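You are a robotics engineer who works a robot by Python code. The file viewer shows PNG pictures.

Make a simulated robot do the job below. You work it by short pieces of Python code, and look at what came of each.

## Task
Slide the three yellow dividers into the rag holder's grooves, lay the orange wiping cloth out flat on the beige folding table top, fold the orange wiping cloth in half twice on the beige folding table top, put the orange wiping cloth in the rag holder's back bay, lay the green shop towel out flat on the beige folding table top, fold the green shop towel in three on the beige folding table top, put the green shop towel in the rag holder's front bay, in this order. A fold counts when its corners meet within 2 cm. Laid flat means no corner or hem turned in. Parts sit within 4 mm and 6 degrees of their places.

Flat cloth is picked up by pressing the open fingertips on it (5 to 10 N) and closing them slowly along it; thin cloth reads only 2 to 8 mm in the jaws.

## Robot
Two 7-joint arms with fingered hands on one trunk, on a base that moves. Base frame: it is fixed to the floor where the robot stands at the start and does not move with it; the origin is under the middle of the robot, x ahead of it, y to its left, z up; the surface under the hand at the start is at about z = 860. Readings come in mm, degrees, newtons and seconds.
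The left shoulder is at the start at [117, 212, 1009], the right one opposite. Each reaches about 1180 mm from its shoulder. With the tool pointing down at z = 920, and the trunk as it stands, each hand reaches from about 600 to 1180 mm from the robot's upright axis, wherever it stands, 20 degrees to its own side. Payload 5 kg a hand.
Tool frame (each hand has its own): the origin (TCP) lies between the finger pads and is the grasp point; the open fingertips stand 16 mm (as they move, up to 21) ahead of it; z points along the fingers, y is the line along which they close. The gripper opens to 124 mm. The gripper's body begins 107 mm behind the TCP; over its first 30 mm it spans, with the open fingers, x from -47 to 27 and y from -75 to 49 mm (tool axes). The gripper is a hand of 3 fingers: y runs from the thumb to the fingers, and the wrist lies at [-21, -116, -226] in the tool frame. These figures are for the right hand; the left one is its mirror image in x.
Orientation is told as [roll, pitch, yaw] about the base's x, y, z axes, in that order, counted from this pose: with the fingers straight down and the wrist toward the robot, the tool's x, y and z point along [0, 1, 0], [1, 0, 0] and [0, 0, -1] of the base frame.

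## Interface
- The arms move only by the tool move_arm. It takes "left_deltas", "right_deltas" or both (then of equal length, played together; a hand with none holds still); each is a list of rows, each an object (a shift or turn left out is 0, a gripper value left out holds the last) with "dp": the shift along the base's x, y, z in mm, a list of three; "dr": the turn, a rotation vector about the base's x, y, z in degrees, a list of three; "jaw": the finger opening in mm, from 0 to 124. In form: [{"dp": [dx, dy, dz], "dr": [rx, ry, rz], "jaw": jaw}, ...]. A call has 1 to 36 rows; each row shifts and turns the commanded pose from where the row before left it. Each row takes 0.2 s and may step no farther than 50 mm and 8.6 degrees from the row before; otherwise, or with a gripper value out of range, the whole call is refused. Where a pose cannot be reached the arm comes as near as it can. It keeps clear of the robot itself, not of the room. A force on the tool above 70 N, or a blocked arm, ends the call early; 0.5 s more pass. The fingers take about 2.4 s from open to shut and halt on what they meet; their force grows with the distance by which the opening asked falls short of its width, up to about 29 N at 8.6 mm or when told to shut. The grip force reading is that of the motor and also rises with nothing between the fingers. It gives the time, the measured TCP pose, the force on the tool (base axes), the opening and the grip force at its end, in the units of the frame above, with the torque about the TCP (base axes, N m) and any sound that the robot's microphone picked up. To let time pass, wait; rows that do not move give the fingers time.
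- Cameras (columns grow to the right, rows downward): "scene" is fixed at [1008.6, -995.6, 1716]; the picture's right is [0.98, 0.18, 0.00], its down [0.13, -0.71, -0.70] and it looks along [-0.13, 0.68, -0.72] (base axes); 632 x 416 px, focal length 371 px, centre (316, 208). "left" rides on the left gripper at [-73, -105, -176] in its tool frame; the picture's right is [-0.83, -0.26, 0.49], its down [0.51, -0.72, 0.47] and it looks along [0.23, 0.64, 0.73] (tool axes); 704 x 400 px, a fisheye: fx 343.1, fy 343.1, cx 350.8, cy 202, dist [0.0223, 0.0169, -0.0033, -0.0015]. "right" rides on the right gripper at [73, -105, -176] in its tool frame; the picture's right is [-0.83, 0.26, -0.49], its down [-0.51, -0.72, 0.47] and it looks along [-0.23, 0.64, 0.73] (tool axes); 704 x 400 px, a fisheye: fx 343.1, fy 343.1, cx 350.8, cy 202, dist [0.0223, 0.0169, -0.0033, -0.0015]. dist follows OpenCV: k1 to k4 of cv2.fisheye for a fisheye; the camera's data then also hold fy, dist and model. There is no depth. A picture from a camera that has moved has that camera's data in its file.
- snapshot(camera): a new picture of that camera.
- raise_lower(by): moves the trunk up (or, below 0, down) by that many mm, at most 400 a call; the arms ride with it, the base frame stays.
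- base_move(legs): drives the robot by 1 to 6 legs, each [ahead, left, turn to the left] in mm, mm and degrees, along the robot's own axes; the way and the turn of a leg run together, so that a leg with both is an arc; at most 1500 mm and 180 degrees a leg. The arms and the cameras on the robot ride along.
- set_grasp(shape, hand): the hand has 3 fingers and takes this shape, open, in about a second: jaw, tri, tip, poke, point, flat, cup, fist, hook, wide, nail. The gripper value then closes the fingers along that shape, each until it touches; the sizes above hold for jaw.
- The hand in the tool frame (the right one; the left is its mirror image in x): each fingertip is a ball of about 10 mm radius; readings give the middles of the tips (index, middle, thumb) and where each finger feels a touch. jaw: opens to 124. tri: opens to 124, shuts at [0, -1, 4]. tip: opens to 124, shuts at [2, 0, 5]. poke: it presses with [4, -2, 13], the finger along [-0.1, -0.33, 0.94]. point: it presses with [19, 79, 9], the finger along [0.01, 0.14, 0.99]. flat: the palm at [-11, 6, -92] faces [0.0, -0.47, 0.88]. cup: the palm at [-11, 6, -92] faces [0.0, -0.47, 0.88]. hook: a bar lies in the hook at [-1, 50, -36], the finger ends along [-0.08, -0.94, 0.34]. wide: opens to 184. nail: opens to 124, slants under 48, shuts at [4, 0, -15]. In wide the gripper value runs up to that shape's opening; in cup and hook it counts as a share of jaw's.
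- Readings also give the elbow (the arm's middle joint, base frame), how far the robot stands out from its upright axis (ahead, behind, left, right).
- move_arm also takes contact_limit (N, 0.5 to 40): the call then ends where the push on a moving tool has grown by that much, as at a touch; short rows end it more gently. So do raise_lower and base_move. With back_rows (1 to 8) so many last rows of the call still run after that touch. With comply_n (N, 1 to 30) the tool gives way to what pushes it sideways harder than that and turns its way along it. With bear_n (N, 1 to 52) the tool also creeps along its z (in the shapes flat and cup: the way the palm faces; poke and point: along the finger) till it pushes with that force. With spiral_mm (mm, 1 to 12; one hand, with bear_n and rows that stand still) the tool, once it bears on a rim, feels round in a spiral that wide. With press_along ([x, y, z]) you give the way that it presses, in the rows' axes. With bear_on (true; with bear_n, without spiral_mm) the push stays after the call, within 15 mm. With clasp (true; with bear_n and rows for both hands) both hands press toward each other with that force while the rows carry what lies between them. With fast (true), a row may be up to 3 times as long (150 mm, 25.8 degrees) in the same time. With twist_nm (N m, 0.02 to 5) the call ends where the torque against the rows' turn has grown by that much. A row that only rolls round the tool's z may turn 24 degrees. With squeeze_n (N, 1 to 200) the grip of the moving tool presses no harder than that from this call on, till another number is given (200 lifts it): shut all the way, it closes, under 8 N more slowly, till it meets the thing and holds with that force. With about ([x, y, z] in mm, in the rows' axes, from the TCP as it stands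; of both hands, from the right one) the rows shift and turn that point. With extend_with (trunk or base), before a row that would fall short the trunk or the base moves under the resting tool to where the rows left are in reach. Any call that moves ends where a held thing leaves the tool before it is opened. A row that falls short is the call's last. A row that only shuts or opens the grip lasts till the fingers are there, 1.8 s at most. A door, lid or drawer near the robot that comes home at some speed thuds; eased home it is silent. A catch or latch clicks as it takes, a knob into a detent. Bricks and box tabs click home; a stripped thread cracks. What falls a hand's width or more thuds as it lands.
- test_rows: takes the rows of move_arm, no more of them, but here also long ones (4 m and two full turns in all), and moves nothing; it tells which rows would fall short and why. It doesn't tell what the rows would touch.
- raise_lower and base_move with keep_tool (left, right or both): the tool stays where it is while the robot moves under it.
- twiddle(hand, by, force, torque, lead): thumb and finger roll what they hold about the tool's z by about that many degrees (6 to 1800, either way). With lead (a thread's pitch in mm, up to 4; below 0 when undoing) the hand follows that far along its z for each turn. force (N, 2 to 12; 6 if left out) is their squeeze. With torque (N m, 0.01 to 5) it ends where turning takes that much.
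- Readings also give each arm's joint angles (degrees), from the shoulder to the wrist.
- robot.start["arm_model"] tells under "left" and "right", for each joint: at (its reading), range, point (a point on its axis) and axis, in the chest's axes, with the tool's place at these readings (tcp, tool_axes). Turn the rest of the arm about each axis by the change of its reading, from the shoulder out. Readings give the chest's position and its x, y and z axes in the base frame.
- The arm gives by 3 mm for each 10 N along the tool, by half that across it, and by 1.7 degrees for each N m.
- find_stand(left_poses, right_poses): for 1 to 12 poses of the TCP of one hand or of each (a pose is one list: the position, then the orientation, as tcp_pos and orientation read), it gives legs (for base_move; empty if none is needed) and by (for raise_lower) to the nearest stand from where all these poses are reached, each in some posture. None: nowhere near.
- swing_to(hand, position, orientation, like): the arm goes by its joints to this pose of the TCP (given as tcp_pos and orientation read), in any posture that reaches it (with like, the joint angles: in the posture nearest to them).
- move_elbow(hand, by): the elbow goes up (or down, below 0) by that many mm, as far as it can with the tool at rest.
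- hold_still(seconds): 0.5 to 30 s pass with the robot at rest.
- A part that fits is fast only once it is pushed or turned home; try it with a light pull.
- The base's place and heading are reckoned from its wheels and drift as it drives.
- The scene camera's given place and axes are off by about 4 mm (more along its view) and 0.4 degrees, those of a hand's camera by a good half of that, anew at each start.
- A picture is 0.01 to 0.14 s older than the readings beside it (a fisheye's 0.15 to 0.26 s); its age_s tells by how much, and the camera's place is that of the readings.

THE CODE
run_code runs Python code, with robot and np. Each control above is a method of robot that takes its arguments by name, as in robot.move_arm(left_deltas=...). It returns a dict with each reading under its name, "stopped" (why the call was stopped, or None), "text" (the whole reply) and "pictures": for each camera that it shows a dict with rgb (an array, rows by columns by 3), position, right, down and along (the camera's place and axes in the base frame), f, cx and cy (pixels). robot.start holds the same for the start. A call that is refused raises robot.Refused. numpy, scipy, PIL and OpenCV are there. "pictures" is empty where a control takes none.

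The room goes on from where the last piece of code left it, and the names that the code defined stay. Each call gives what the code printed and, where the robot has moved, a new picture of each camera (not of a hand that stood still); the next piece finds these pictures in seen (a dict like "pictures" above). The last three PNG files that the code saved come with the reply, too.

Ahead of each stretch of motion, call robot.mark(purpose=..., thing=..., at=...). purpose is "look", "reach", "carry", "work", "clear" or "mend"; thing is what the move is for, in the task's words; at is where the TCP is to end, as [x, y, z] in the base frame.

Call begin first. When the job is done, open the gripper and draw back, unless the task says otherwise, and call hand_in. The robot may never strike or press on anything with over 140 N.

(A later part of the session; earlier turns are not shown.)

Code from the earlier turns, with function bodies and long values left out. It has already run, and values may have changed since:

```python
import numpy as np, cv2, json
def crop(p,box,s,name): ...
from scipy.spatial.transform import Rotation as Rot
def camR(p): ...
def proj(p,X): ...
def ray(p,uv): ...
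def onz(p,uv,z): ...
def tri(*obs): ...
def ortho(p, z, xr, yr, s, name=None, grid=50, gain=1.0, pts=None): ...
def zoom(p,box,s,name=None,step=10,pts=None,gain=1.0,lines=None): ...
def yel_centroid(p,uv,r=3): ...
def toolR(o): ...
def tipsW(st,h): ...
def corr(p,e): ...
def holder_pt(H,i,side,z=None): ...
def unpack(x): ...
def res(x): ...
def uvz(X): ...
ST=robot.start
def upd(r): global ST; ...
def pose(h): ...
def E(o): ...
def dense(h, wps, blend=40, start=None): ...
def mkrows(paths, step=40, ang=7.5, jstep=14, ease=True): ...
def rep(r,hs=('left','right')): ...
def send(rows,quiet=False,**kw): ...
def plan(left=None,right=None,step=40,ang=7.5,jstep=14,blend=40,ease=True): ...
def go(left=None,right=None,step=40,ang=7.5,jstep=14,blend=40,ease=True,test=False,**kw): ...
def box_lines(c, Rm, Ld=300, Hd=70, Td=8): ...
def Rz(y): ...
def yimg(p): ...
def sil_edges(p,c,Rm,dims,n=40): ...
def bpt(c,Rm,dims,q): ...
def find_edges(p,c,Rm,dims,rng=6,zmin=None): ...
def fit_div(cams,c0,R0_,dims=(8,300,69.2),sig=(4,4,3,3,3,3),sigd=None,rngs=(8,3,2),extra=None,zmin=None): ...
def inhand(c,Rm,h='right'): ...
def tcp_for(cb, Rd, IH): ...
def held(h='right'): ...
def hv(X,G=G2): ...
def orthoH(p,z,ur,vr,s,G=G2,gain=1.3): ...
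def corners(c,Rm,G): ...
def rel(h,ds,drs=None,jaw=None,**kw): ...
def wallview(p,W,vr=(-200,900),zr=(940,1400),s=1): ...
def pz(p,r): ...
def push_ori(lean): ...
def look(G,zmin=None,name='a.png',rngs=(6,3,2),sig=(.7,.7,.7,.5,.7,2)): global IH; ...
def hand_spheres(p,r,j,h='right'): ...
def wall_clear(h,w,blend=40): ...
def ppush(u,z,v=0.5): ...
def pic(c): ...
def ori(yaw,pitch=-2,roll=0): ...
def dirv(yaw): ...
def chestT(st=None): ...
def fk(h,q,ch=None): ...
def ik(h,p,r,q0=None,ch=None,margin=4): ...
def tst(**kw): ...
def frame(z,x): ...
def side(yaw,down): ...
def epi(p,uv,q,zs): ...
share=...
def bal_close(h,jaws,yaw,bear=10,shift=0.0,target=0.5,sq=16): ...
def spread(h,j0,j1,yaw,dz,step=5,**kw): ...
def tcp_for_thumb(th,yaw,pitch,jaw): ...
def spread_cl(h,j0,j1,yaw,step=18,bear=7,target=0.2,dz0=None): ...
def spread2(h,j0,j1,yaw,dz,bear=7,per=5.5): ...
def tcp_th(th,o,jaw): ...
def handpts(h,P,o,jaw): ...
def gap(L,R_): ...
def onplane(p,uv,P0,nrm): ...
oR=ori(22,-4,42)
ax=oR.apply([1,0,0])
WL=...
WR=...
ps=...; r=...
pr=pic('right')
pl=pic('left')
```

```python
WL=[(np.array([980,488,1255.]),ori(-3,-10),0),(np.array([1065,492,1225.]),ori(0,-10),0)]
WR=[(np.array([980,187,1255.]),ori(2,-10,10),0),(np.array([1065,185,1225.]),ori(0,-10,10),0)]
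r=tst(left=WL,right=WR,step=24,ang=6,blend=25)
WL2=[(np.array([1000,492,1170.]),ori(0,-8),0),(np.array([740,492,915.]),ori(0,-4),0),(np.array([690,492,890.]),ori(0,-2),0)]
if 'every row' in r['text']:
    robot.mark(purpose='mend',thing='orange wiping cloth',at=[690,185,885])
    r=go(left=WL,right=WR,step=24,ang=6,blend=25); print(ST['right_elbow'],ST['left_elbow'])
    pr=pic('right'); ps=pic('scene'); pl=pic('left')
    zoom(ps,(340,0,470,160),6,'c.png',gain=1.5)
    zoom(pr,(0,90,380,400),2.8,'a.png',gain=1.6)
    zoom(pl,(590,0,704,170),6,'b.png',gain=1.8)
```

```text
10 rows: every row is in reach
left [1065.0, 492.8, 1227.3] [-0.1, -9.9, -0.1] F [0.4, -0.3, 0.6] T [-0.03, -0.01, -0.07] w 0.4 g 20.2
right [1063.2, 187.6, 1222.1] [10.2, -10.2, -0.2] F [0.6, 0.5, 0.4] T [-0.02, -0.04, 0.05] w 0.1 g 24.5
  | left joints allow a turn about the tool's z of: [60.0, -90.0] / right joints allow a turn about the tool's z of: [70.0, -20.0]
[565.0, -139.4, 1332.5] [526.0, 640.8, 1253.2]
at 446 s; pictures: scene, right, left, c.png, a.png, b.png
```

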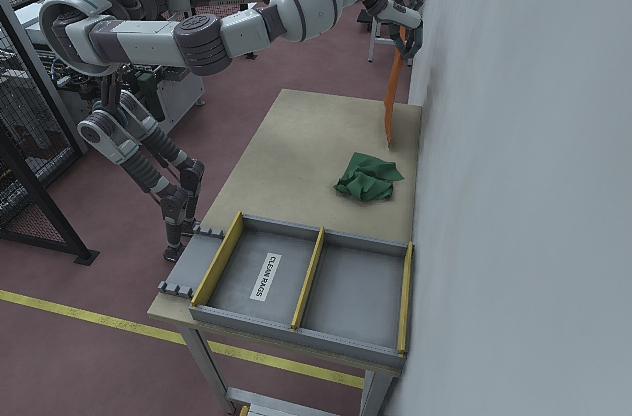

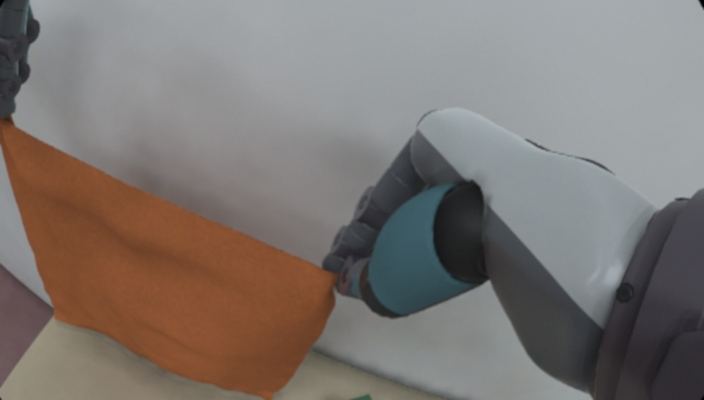

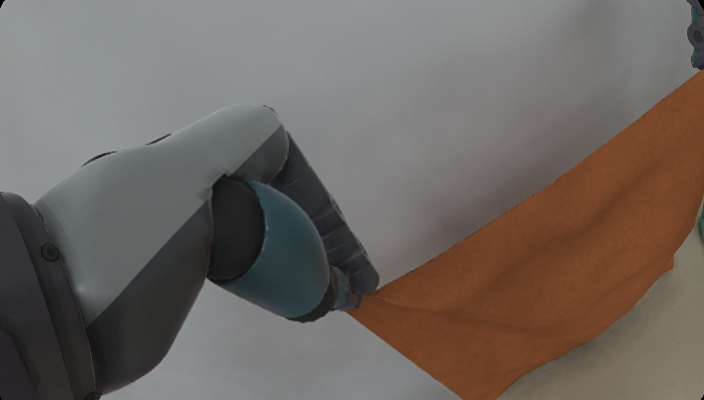

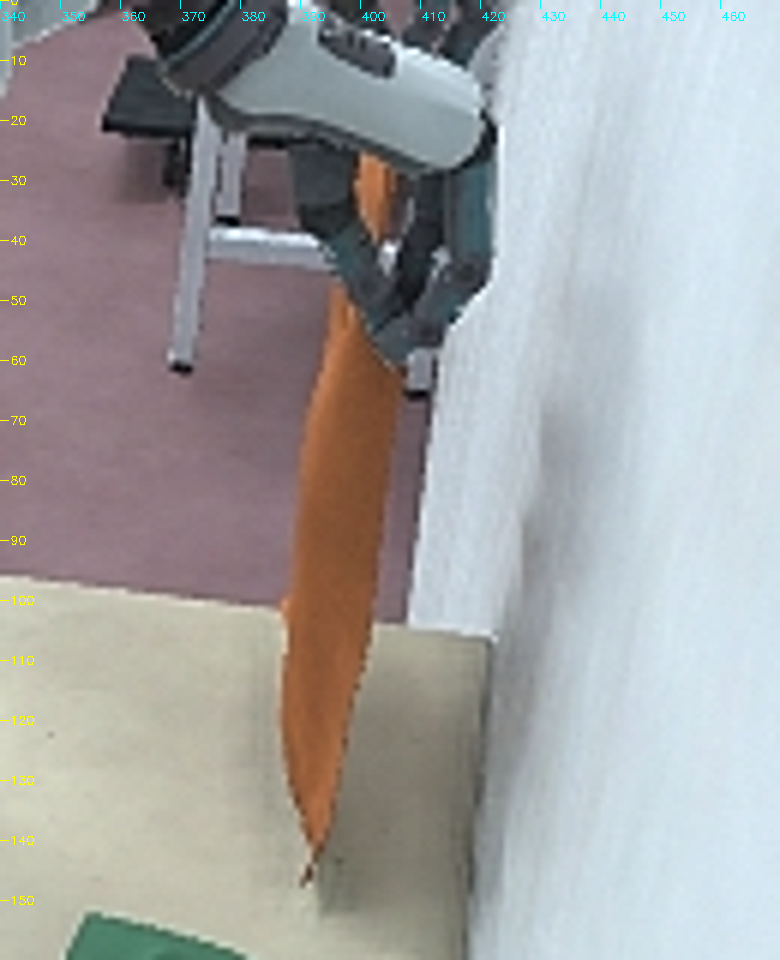

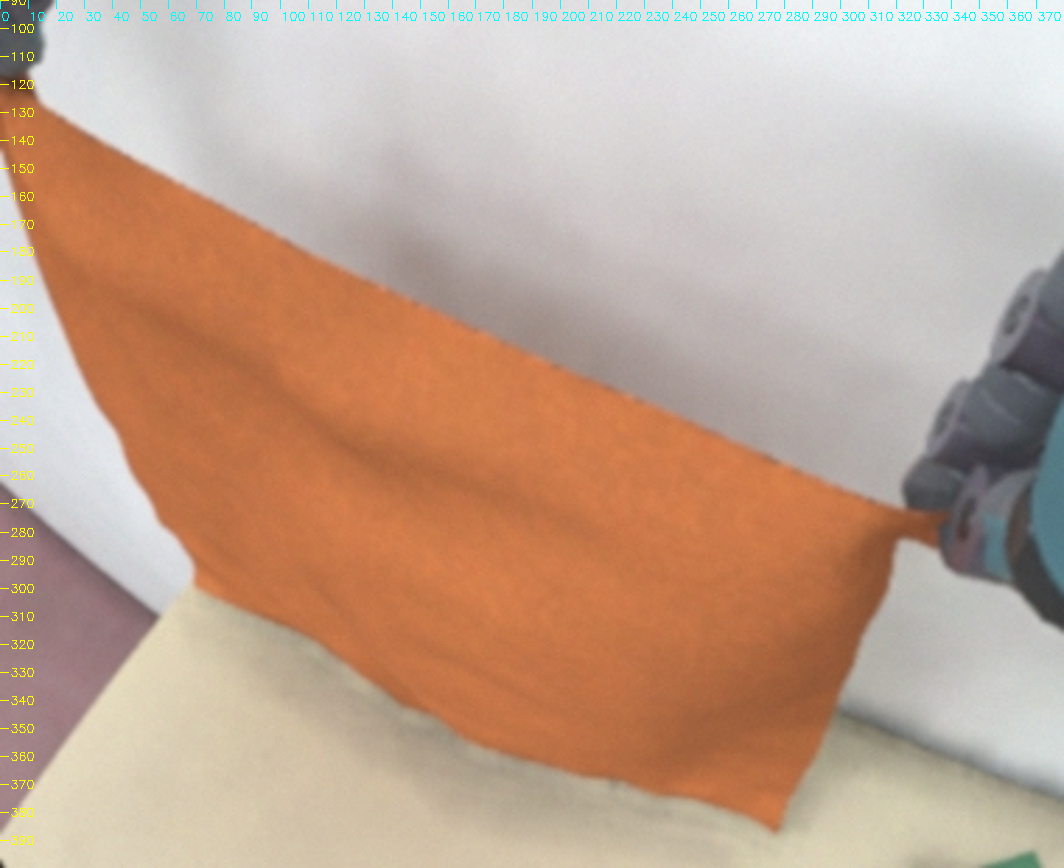

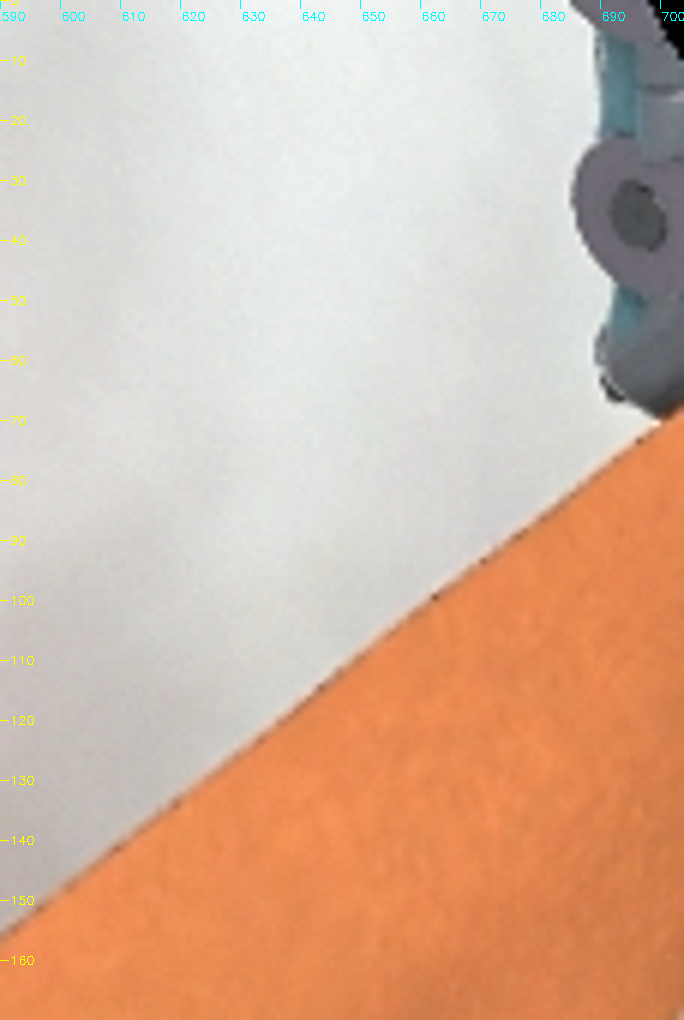

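```python
WL=[(np.array([1020,492,1192.]),ori(0,-9),0),(np.array([740,492,915.]),ori(0,-4),0),(np.array([695,492,886.]),ori(0,-2),0)]
WR=[(np.array([1020,187,1192.]),ori(0,-9,9),0),(np.array([740,187,915.]),ori(0,-4,3),0),(np.array([695,187,886.]),ori(0,-2,0),0)]
r=tst(left=WL,right=WR,step=26,blend=30)
print(ik('right',WR[-1][0],WR[-1][1],q0=ST['right_joint angles']),ik('left',WL[-1][0],WL[-1][1],q0=ST['left_joint angles']))
if 'every row' in r['text']:
    robot.mark(purpose='work',thing='orange wiping cloth',at=[695,187,886])
    r=go(left=WL,right=WR,step=26,blend=30); print(ST['right_elbow'],ST['left_elbow'])
    pr=pic('right'); ps=pic('scene'); pl=pic('left')
    ortho(ps,862,(620,1120),(100,560),2,'c.png',grid=50,gain=1.4)
    zoom(pr,(220,190,420,380),5,'a.png',gain=1.7)
    zoom(pl,(290,190,490,380),5,'b.png',gain=1.7)
```

```text
21 rows: every row is in reach
(array([ 102.5 ,   37.54,  -96.87,  120.61, -145.38,   81.27,  -89.25]), np.float64(0.012980446015761826)) (array([ 75.39,  66.76, -65.29, 123.19,  37.56, -65.97,  61.01]), np.float64(0.013244937129318358))
left [695.0, 490.6, 885.9] [-0.2, -2.1, 0.2] F [0.5, 0.4, -0.4] T [0.0, -0.03, -0.07] w 0.4 g 20.2
right [696.3, 187.8, 886.3] [-0.1, -2.2, 0.2] F [0.9, -0.1, 0.2] T [0.01, -0.03, -0.01] w 0.1 g 23.8
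  | left joints allow a turn about the tool's z of: [220.0, -110.0] / right joints allow a turn about the tool's z of: [290.0, -60.0]
[506.0, -266.2, 1193.4] [275.3, 842.1, 1123.2]
at 453 s; pictures: scene, right, left, c.png, a.png, b.png
```

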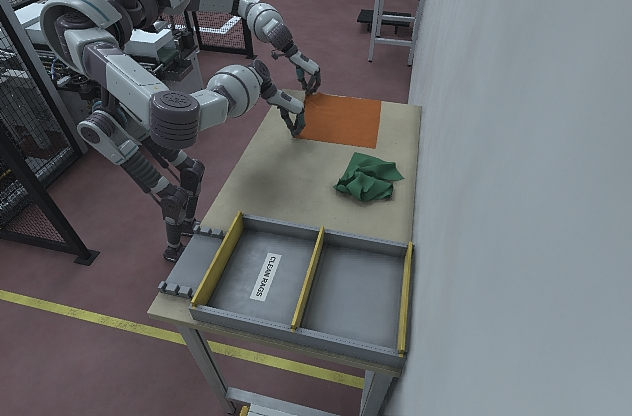

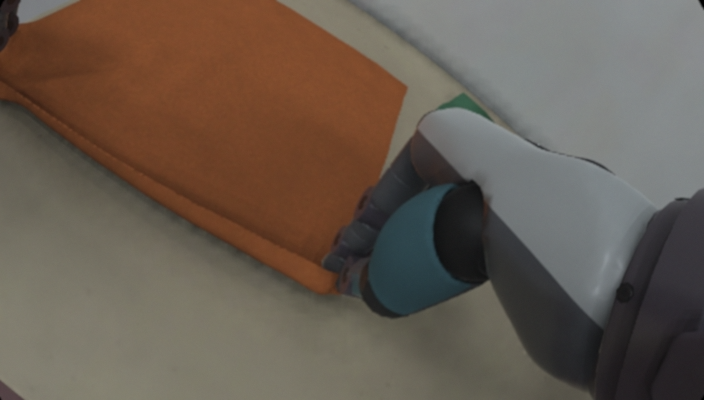

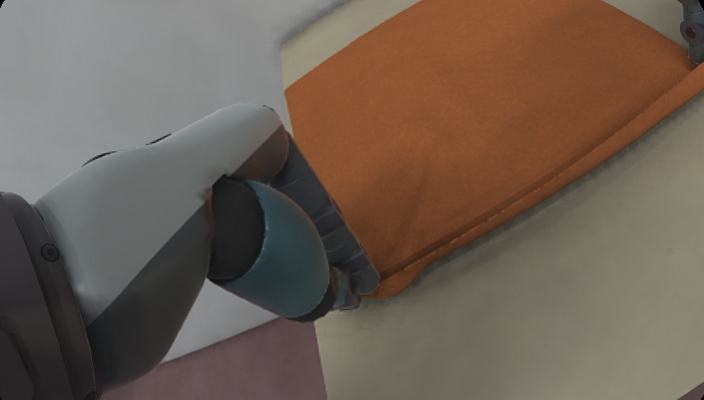

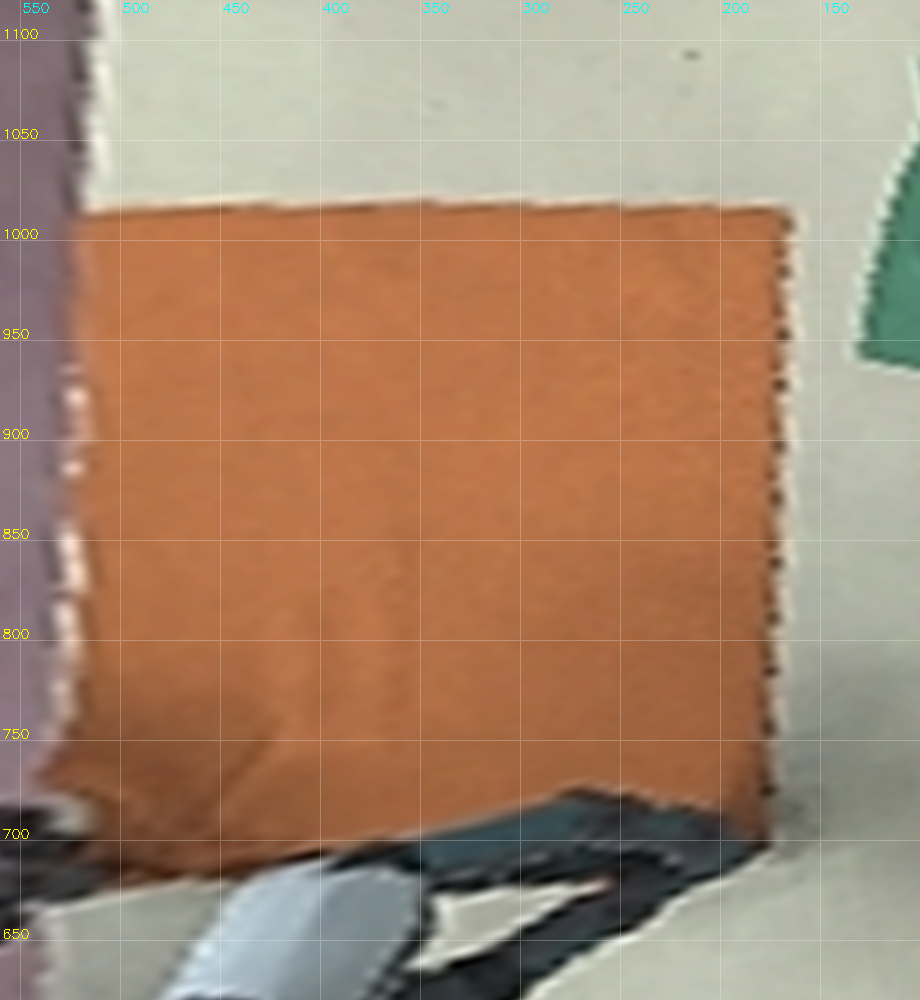

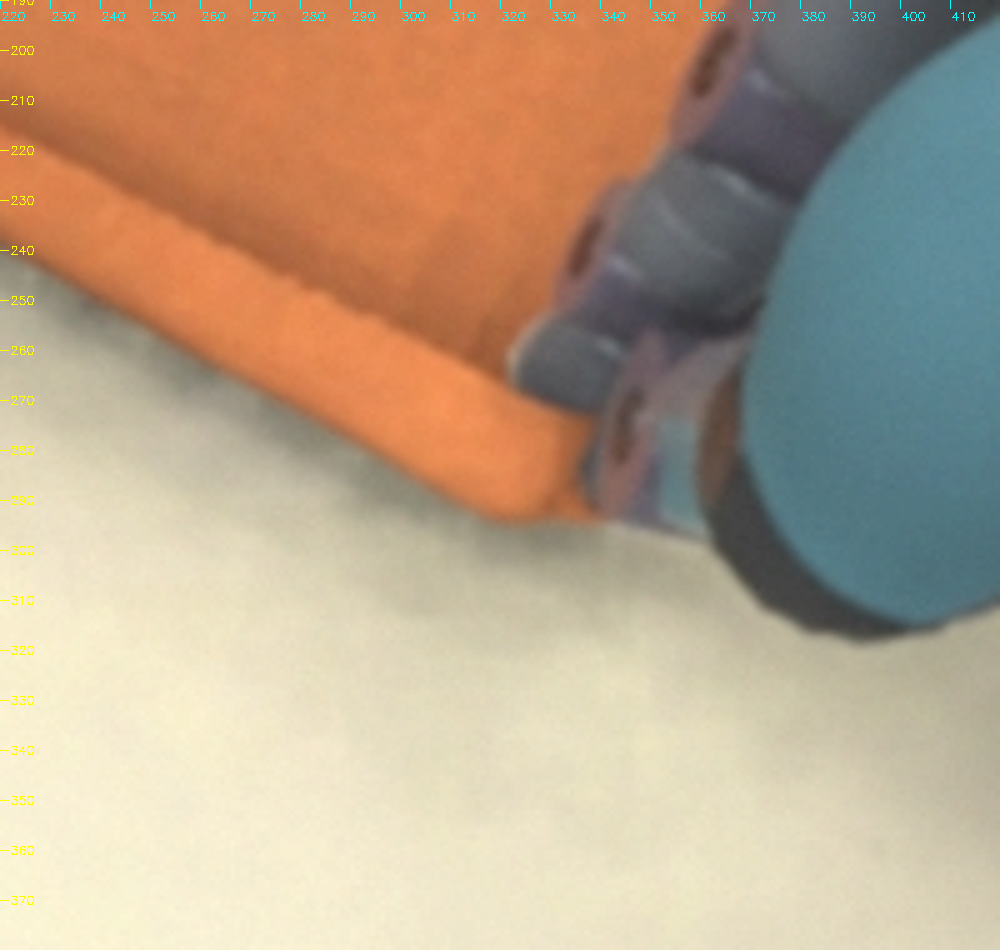

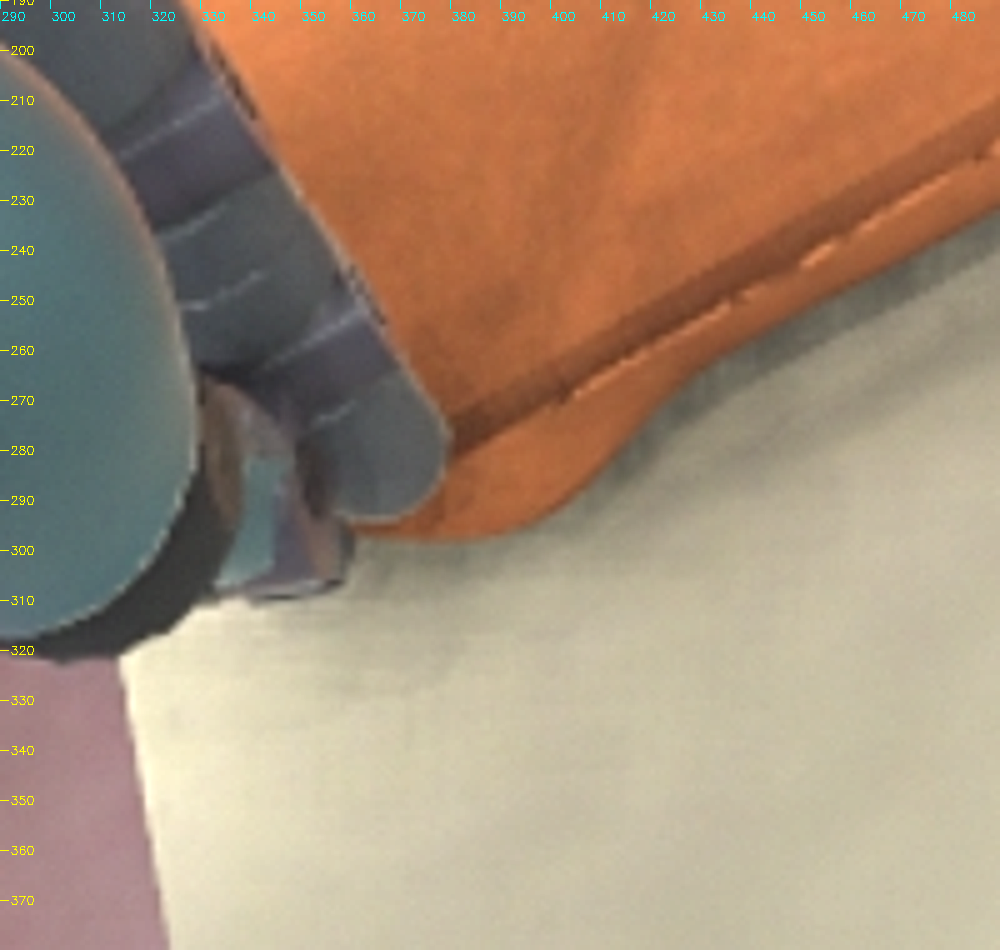

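```python
WL=[(np.array([684,491,884.]),ori(0,-16),0)]; WR=[(np.array([684,187,884.]),ori(0,-16),0)]
r=go(left=WL,right=WR,step=8,ang=5,blend=4,quiet=True)
rows=[{'dp':[-5,0,1],'dr':[0,0,0],'jaw':10},{'dp':[-6,0,0],'dr':[0,5,0],'jaw':22},{'dp':[-8,0,-1],'dr':[0,7,0],'jaw':34},{'dp':[-9,0,-1],'dr':[0,7,0],'jaw':40},{'dp':[-9,0,0],'dr':[0,2,0],'jaw':40},{'dp':[-6,0,0],'jaw':40}]
robot.mark(purpose='clear',thing='orange wiping cloth',at=[641,187,883])
r=send({'left_deltas':rows,'right_deltas':rows},squeeze_n=20); print(tipsW(ST,'left').round(0),tipsW(ST,'right').round(0),ST['right_elbow'],ST['left_elbow'])
pr=pic('right'); ps=pic('scene'); pl=pic('left')
zoom(pr,(0,40,420,380),2.5,'a.png',gain=1.7)
zoom(pl,(290,30,704,380),2.5,'b.png',gain=1.7)
```

```text
left [642.3, 490.4, 883.1] [0.2, 5.0, -0.2] F [0.4, -0.2, -0.2] T [0.0, 0.03, -0.02] w 37.7 g 0.1
right [642.0, 184.8, 883.7] [0.1, 4.9, -0.2] F [0.7, 0.1, -1.6] T [0.02, 0.01, 0.0] w 39.1 g 0.2
  | left joints allow a turn about the tool's z of: [230.0, -110.0] / right joints allow a turn about the tool's z of: [280.0, -60.0]
[[670. 482. 875.]
 [670. 505. 876.]
 [613. 491. 883.]] [[670. 193. 878.]
 [671. 168. 876.]
 [612. 185. 883.]] [503.7, -269.8, 1199.4] [261.6, 851.8, 1129.6]
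at 456 s; pictures: scene, right, left, a.png, b.png
```

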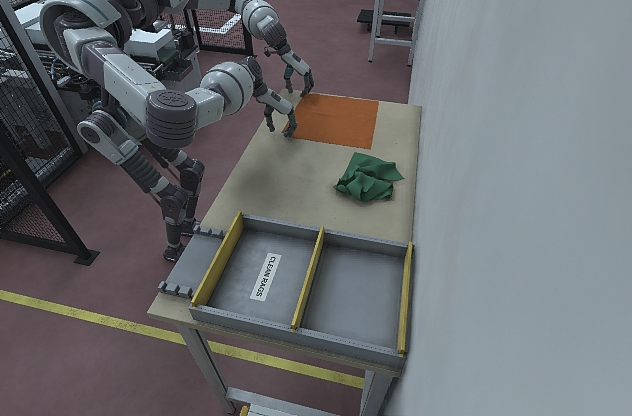

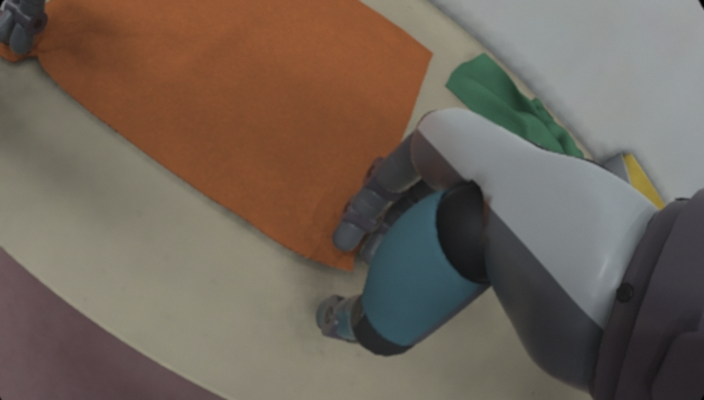

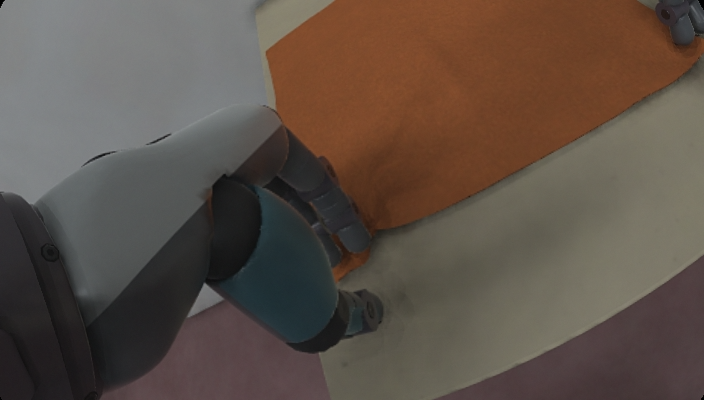

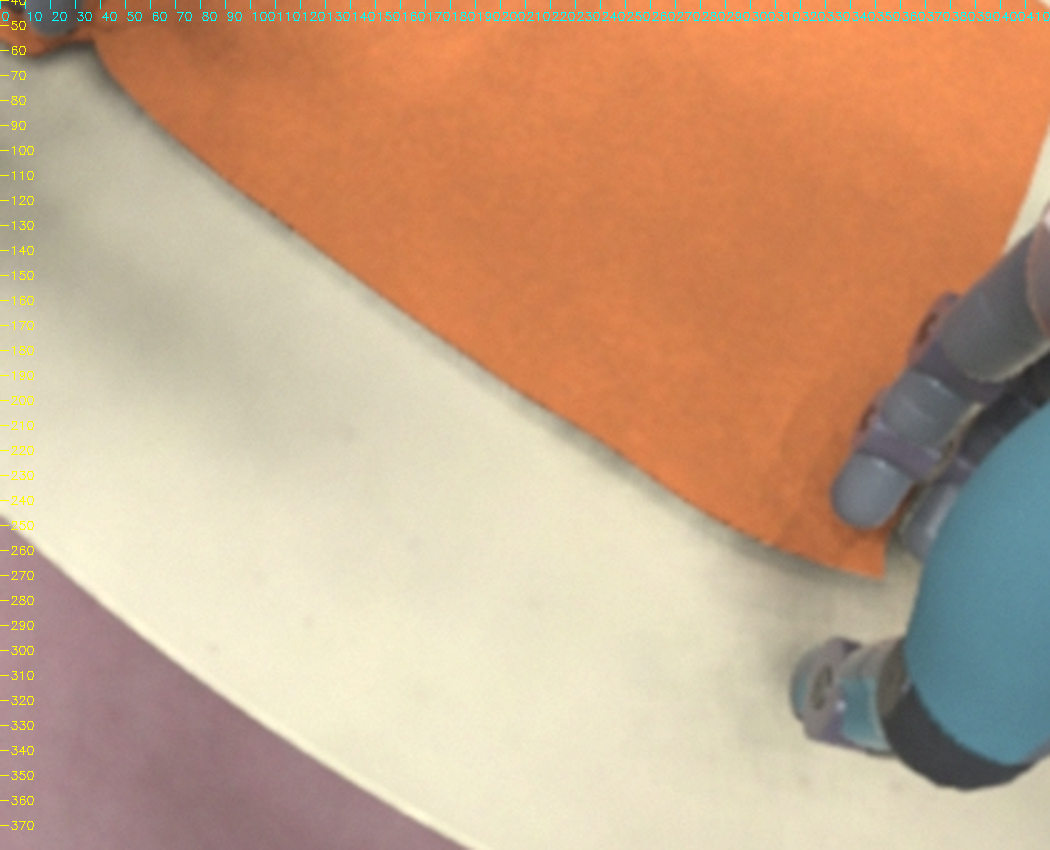

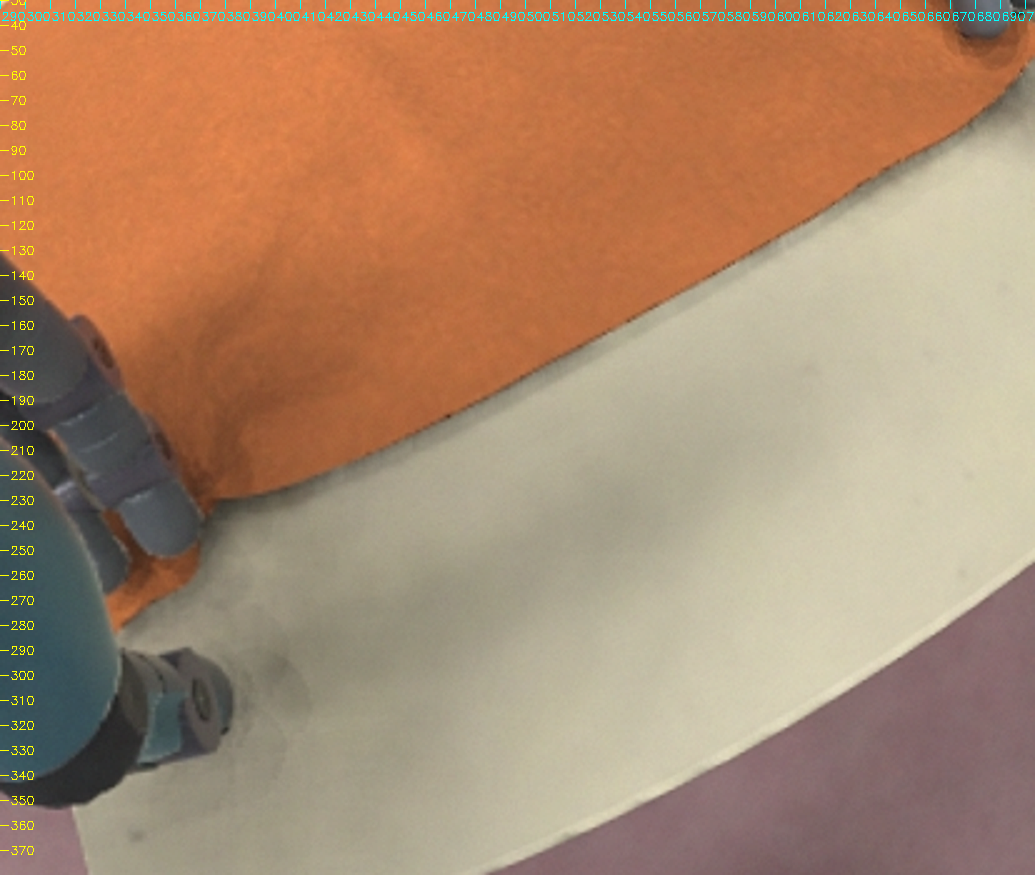

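```python
WL=[(np.array([642,492,905.]),ori(0,2),42),(np.array([665,500,950.]),ori(0,0),50)]; WR=[(np.array([642,185,905.]),ori(0,2),42),(np.array([665,170,950.]),ori(0,0),50)]
r=go(left=WL,right=WR,step=20,blend=12)
pr=pic('right'); ps=pic('scene'); pl=pic('left')
ortho(pl,862,(620,800),(380,560),5,'a.png',grid=20,gain=1.7)
ortho(pr,862,(620,800),(120,300),5,'b.png',grid=20,gain=1.7)
ortho(ps,862,(620,1060),(100,560),2,'c.png',grid=50,gain=1.4)
```

```text
left [663.0, 499.9, 950.0] [-0.1, 0.2, 0.3] F [-0.1, -0.5, -0.1] T [0.0, 0.0, -0.03] w 49.9 g 0.0
right [664.2, 171.7, 949.6] [-0.2, 0.4, 0.1] F [0.2, -0.4, -0.5] T [0.01, -0.02, 0.01] w 49.5 g 0.0
  | left joints allow a turn about the tool's z of: [230.0, -110.0] / right joints allow a turn about the tool's z of: [280.0, -60.0]
at 458 s; pictures: scene, right, left, a.png, b.png, c.png
```

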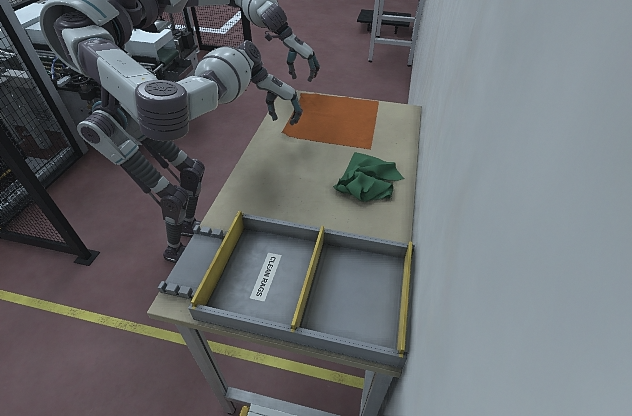

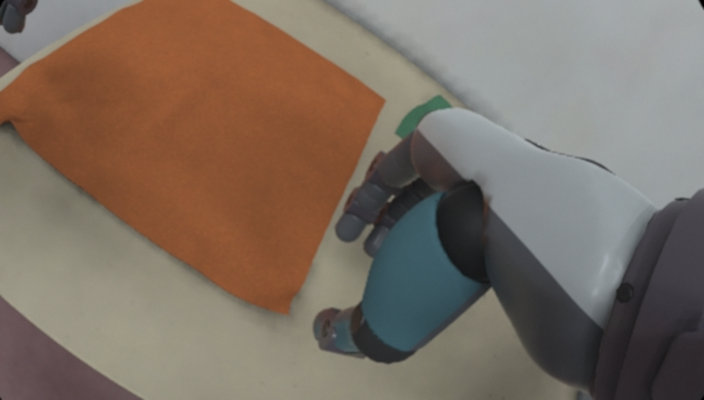

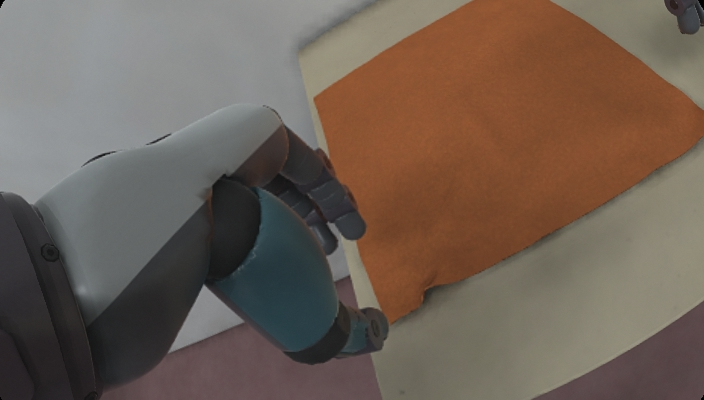

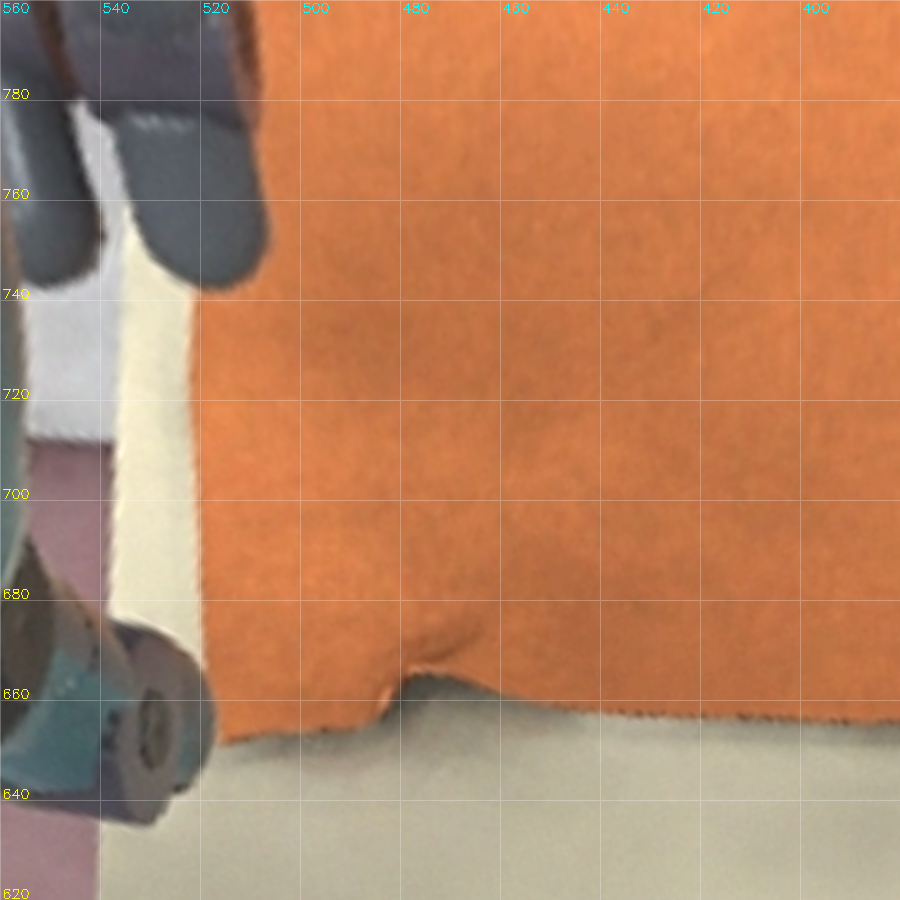

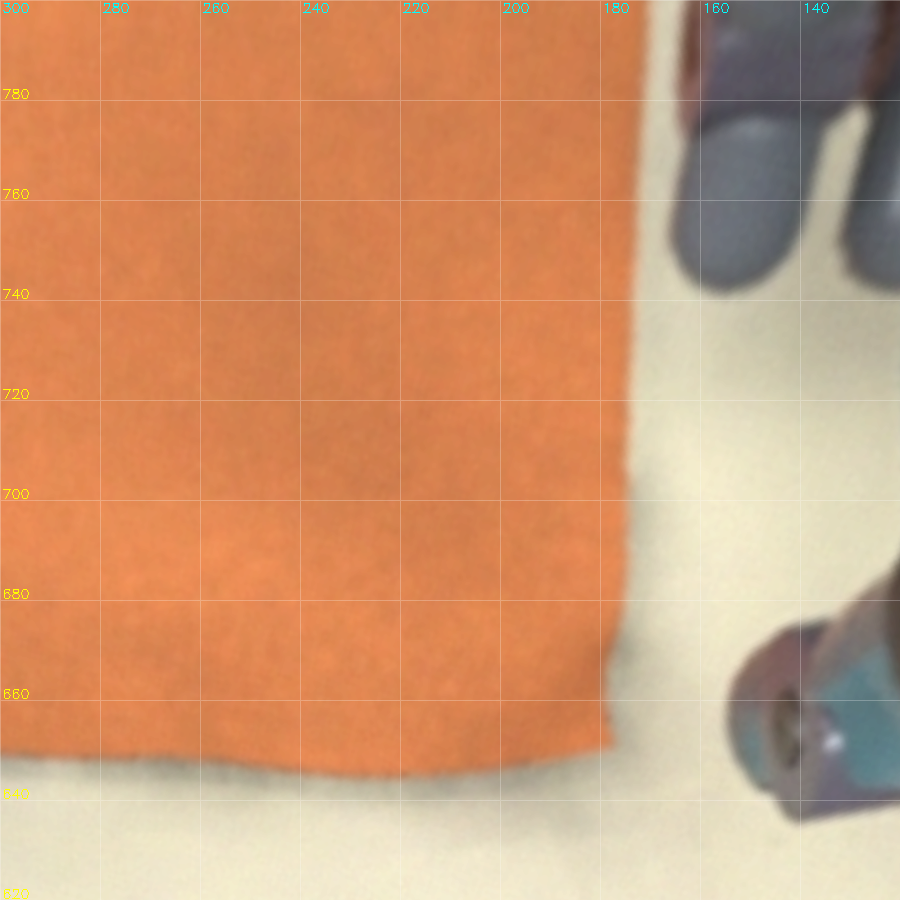

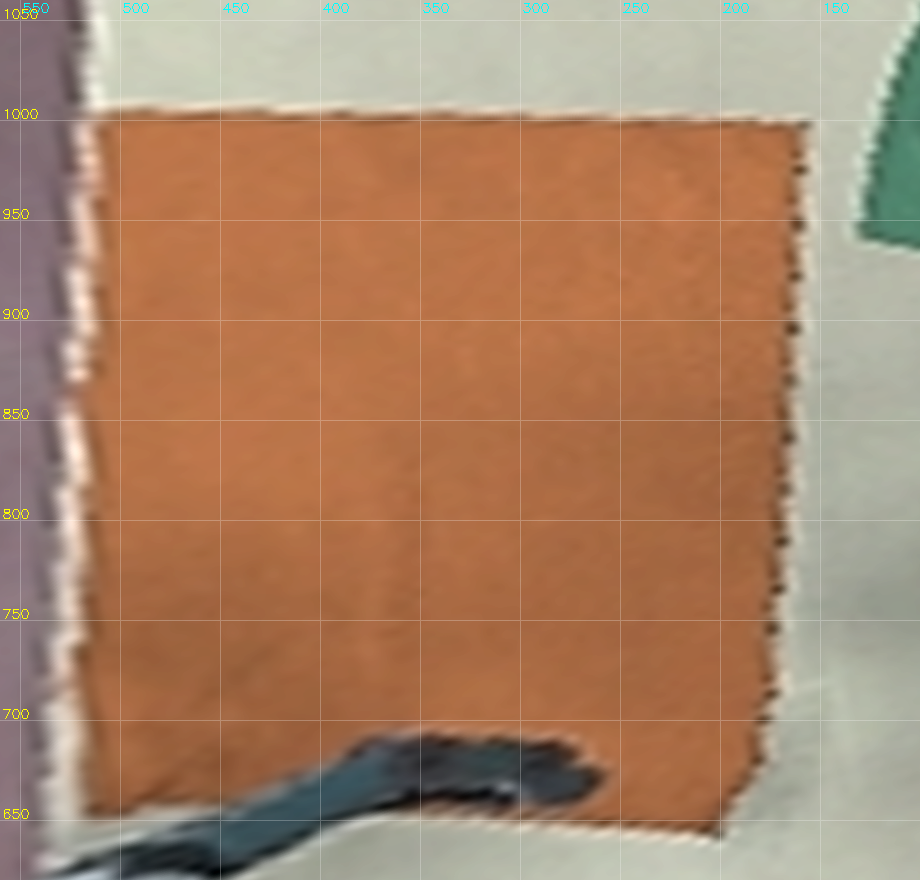

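```python
zoom(pr,(350,70,410,130),12,'a.png',gain=1.6); zoom(pl,(290,70,350,130),12,'b.png',gain=1.6); zoom(pr,(240,270,320,330),12,'c.png',gain=1.6)
def edgepts(p,z,line0,line1,n=7,half=14,col='orange'):
    # find the cloth's edge across a guessed line (3D points on plane z); cloth is to the left of line0->line1
    import scipy.ndimage as ndi
    im=p['rgb'].astype(float)
    sc=(im[...,0]-im[...,2])/(im.sum(2)+1) if col=='orange' else (im[...,1]-im[...,0])/(im.sum(2)+1)
    a_=np.array(line0,float); b_=np.array(line1,float); d=(b_-a_)/np.linalg.norm(b_-a_); nn=np.array([-d[1],d[0]]); out=[]
    for t in np.linspace(0,1,n):
        c=a_+(b_-a_)*t; ss=np.arange(-half,half+.01,0.25)
        uv=np.array([proj(p,[*(c+nn*s),z]) for s in ss])
        if uv[:,0].min()<1 or uv[:,1].min()<1 or uv[:,0].max()>im.shape[1]-2 or uv[:,1].max()>im.shape[0]-2: continue
        v=ndi.map_coordinates(sc,[uv[:,1]-0.5,uv[:,0]-0.5],order=1); lo,hi=v[:12].mean(),v[-12:].mean()
        if hi-lo<0.06: continue
        k=np.argmax(v>(lo+hi)/2); out.append(c+nn*ss[k])
    return np.array(out)
for nm,p in (('L',pl),('R',pr),('S',ps)):
    print(nm,'far',edgepts(p,861.5,(996,185),(1001,495)).round(1).tolist())
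    print(nm,'near',edgepts(p,863,(655,440),(647,240)).round(1).tolist())
    print(nm,'right',edgepts(p,861.5,(720,174),(970,163)).round(1).tolist())
    print(nm,'left',edgepts(p,861.5,(970,517),(690,520),half=9).round(1).tolist())
```

```text
L far [[998.2, 288.3], [999.7, 340.0], [1001.3, 391.6], [1000.7, 443.3], [1000.8, 495.0]]
L near [[657.5, 439.9], [655.7, 406.6], [655.1, 373.2], [653.0, 339.9], [651.2, 306.6], [650.1, 273.3], [647.0, 240.0]]
L right [[720.1, 176.2], [761.8, 174.2], [803.4, 172.6], [845.1, 169.7], [886.8, 169.2]]
L left [[970.0, 515.5], [923.3, 516.3], [876.7, 517.5], [830.0, 521.0], [783.3, 513.5], [736.7, 521.2], [690.0, 520.0]]
R far [[995.0, 185.0], [996.8, 236.7], [996.7, 288.3], [998.7, 340.0], [1000.1, 391.7]]
R near [[655.7, 440.0], [654.2, 406.6], [653.3, 373.3], [651.2, 340.0], [649.4, 306.7], [648.1, 273.3], [645.5, 240.1]]
R right [[720.0, 174.5], [761.7, 172.4], [803.3, 170.6], [845.0, 167.8], [886.7, 166.4], [928.4, 165.3], [970.0, 163.2]]
R left [[876.7, 517.0], [830.0, 517.5], [783.3, 518.8], [736.7, 519.7], [690.0, 518.3]]
S far [[999.2, 184.9], [1000.6, 236.6], [1000.7, 288.3], [1002.7, 339.9], [1003.3, 391.6], [1003.7, 443.3], [1004.0, 495.0]]
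S near [[658.5, 439.9], [645.3, 273.5], [646.5, 240.0]]
S right [[720.0, 173.0], [761.7, 172.7], [803.3, 168.8], [844.9, 166.0], [886.6, 165.7], [928.2, 161.6], [970.0, 162.3]]
S left [[970.0, 513.5], [923.3, 516.0], [876.7, 517.8], [830.0, 517.5], [783.3, 517.8], [736.7, 520.0], [690.0, 518.3]]
at 458 s; pictures: a.png, b.png, c.png
```

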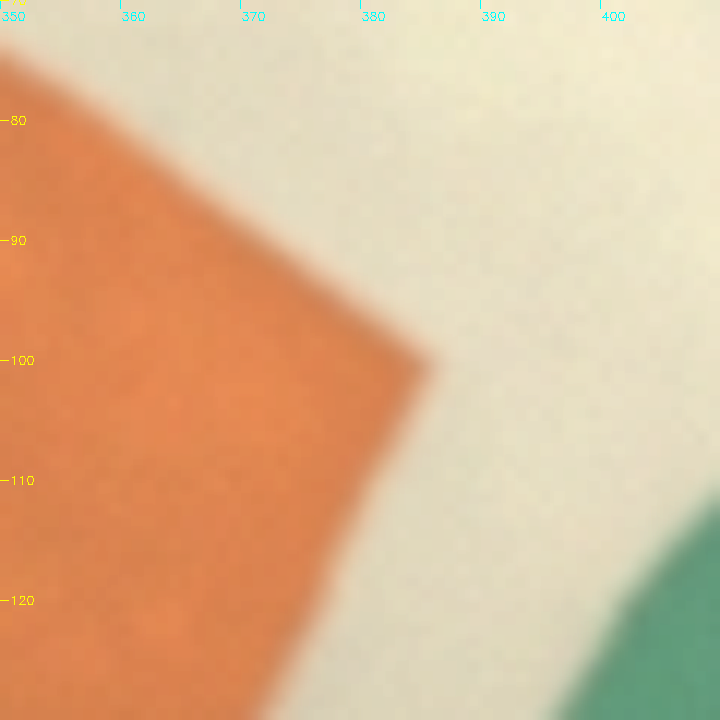

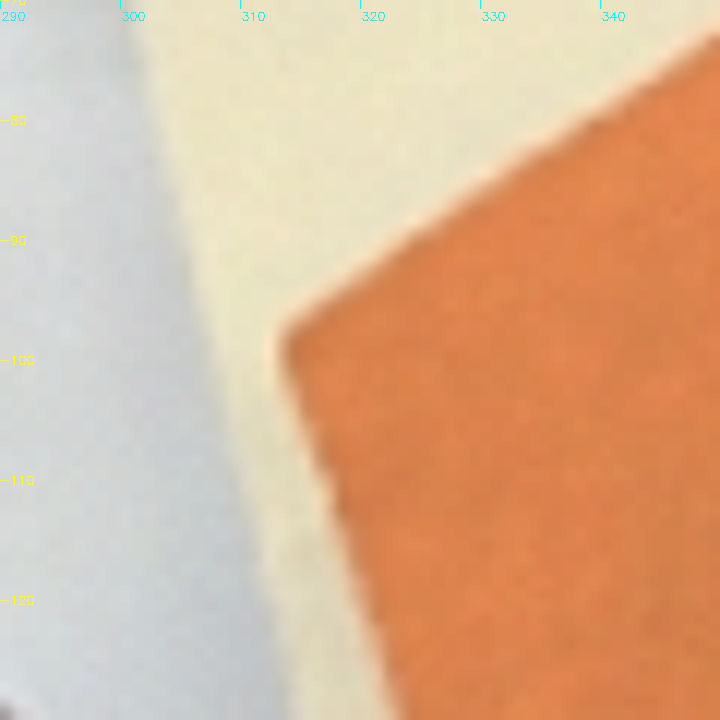

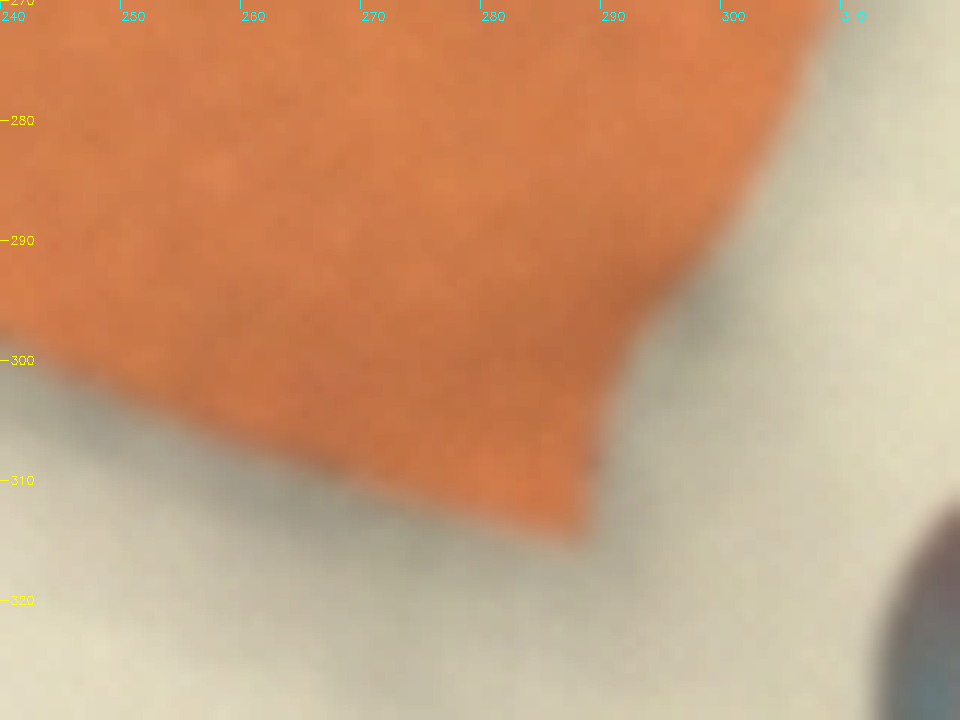

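```python
def both(dl,dr_,rl=None,rr=None,jaw=None,**kw):
    rows={}
    for h,ds,rs in (('left',dl,rl),('right',dr_,rr)):
        rows[h+'_deltas']=[dict(dp=[float(v) for v in d],**({'dr':[float(v) for v in rs[i]]} if rs is not None else {}),**({'jaw':float(jaw[i] if hasattr(jaw,'__len__') else jaw)} if jaw is not None else {})) for i,d in enumerate(ds)]
    return send(rows,**kw)
def shares(r):
    out={}
    for h in ('left','right'):
        s,sp,F=share(r,h); out[h]=(s,sp,F); T=tipsW(ST,h)
        print(' ',h,'w',r[h+'_width'],'g',r[h+'_grasp_force'],'share %.2f F %.1f'%(s,F),'pitch',r[h+'_orientation'][1],'mid',((T[2]+(T[0]+T[1])/2)/2).round(1),'z',T[:,2].round(1))
    return out
def bal2(jaws,yaw,r,bear=10,sq=18,target=0.5):
    n=Rot.from_euler('z',yaw,degrees=True).apply([0,1,0]); j0=jaws[0]; sh=shares(r)
    for j in jaws[1:]:
        dp={h:float(np.clip(np.degrees((target-np.clip(sh[h][0],0,1))*2.2/max(sh[h][1],30)),-1.2,1.2)) for h in sh}
        k=max(2,int(round((j0-j)/4))); js=list(np.linspace(j0,j,k+1)[1:])+[j]; Z0=[[0,0,0]]*(k+1)
        r=both(Z0,Z0,[(n*dp['left']).tolist()]+[[0,0,0]]*k,[(n*dp['right']).tolist()]+[[0,0,0]]*k,jaw=js,bear_n=bear,squeeze_n=sq,quiet=True)
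        print('jaw',j); sh=shares(r); j0=j
    return r
yaw=-2; o=ori(yaw,0.4)
WL=[(np.array([790,492,935.]),o,46),(np.array([827,491,905.]),o,46),(np.array([827,491,887.]),o,46)]
WR=[(np.array([785,192,935.]),o,46),(np.array([819.5,197,905.]),o,46),(np.array([819.5,197,887.]),o,46)]
r=tst(left=WL,right=WR,step=26,blend=14)
robot.mark(purpose='reach',thing='orange wiping cloth',at=[819,197,878])
r=go(left=WL,right=WR,step=26,blend=14)
dl=np.array([827,491])-pose('left')[0][:2]; dr_=np.array([819.5,197])-pose('right')[0][:2]
r=both([[dl[0],dl[1],-5]]+[[0,0,0]]*4,[[dr_[0],dr_[1],-5]]+[[0,0,0]]*4,bear_n=10); sh=shares(r)
```

```text
9 rows: every row is in reach
left [828.8, 494.2, 887.5] [0.1, 0.0, -2.0] F [0.2, -0.3, 0.8] T [0.06, -0.01, 0.02] w 47.5 g 0.1
right [818.5, 196.4, 887.4] [-0.2, -0.1, -1.7] F [0.6, 0.1, 0.4] T [-0.01, 0.01, 0.01] w 46.2 g 0.1
  | left joints allow a turn about the tool's z of: [200.0, -130.0] / right joints allow a turn about the tool's z of: [290.0, -50.0]
left [826.5, 489.2, 875.4] [0.2, -0.1, -2.0] F [0.7, -0.4, 10.5] T [0.13, 0.01, -0.01] w 47.5 g 0.1
right [820.3, 196.5, 876.6] [0.1, -0.1, -1.8] F [0.2, -0.3, 9.7] T [0.06, 0.17, -0.03] w 48.7 g 7.3
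  | left joints allow a turn about the tool's z of: [200.0, -130.0] / right joints allow a turn about the tool's z of: [290.0, -50.0]
  left w 47.5 g 0.1 share 0.48 F 7.6 pitch -0.1 mid [825.9 490.9 871.4] z [870.2 870.6 872.4]
  right w 48.7 g 7.3 share 0.13 F 7.2 pitch -0.1 mid [819.5 194.5 872.9] z [872.  871.6 874. ]
at 462 s; pictures: scene, right, left
```

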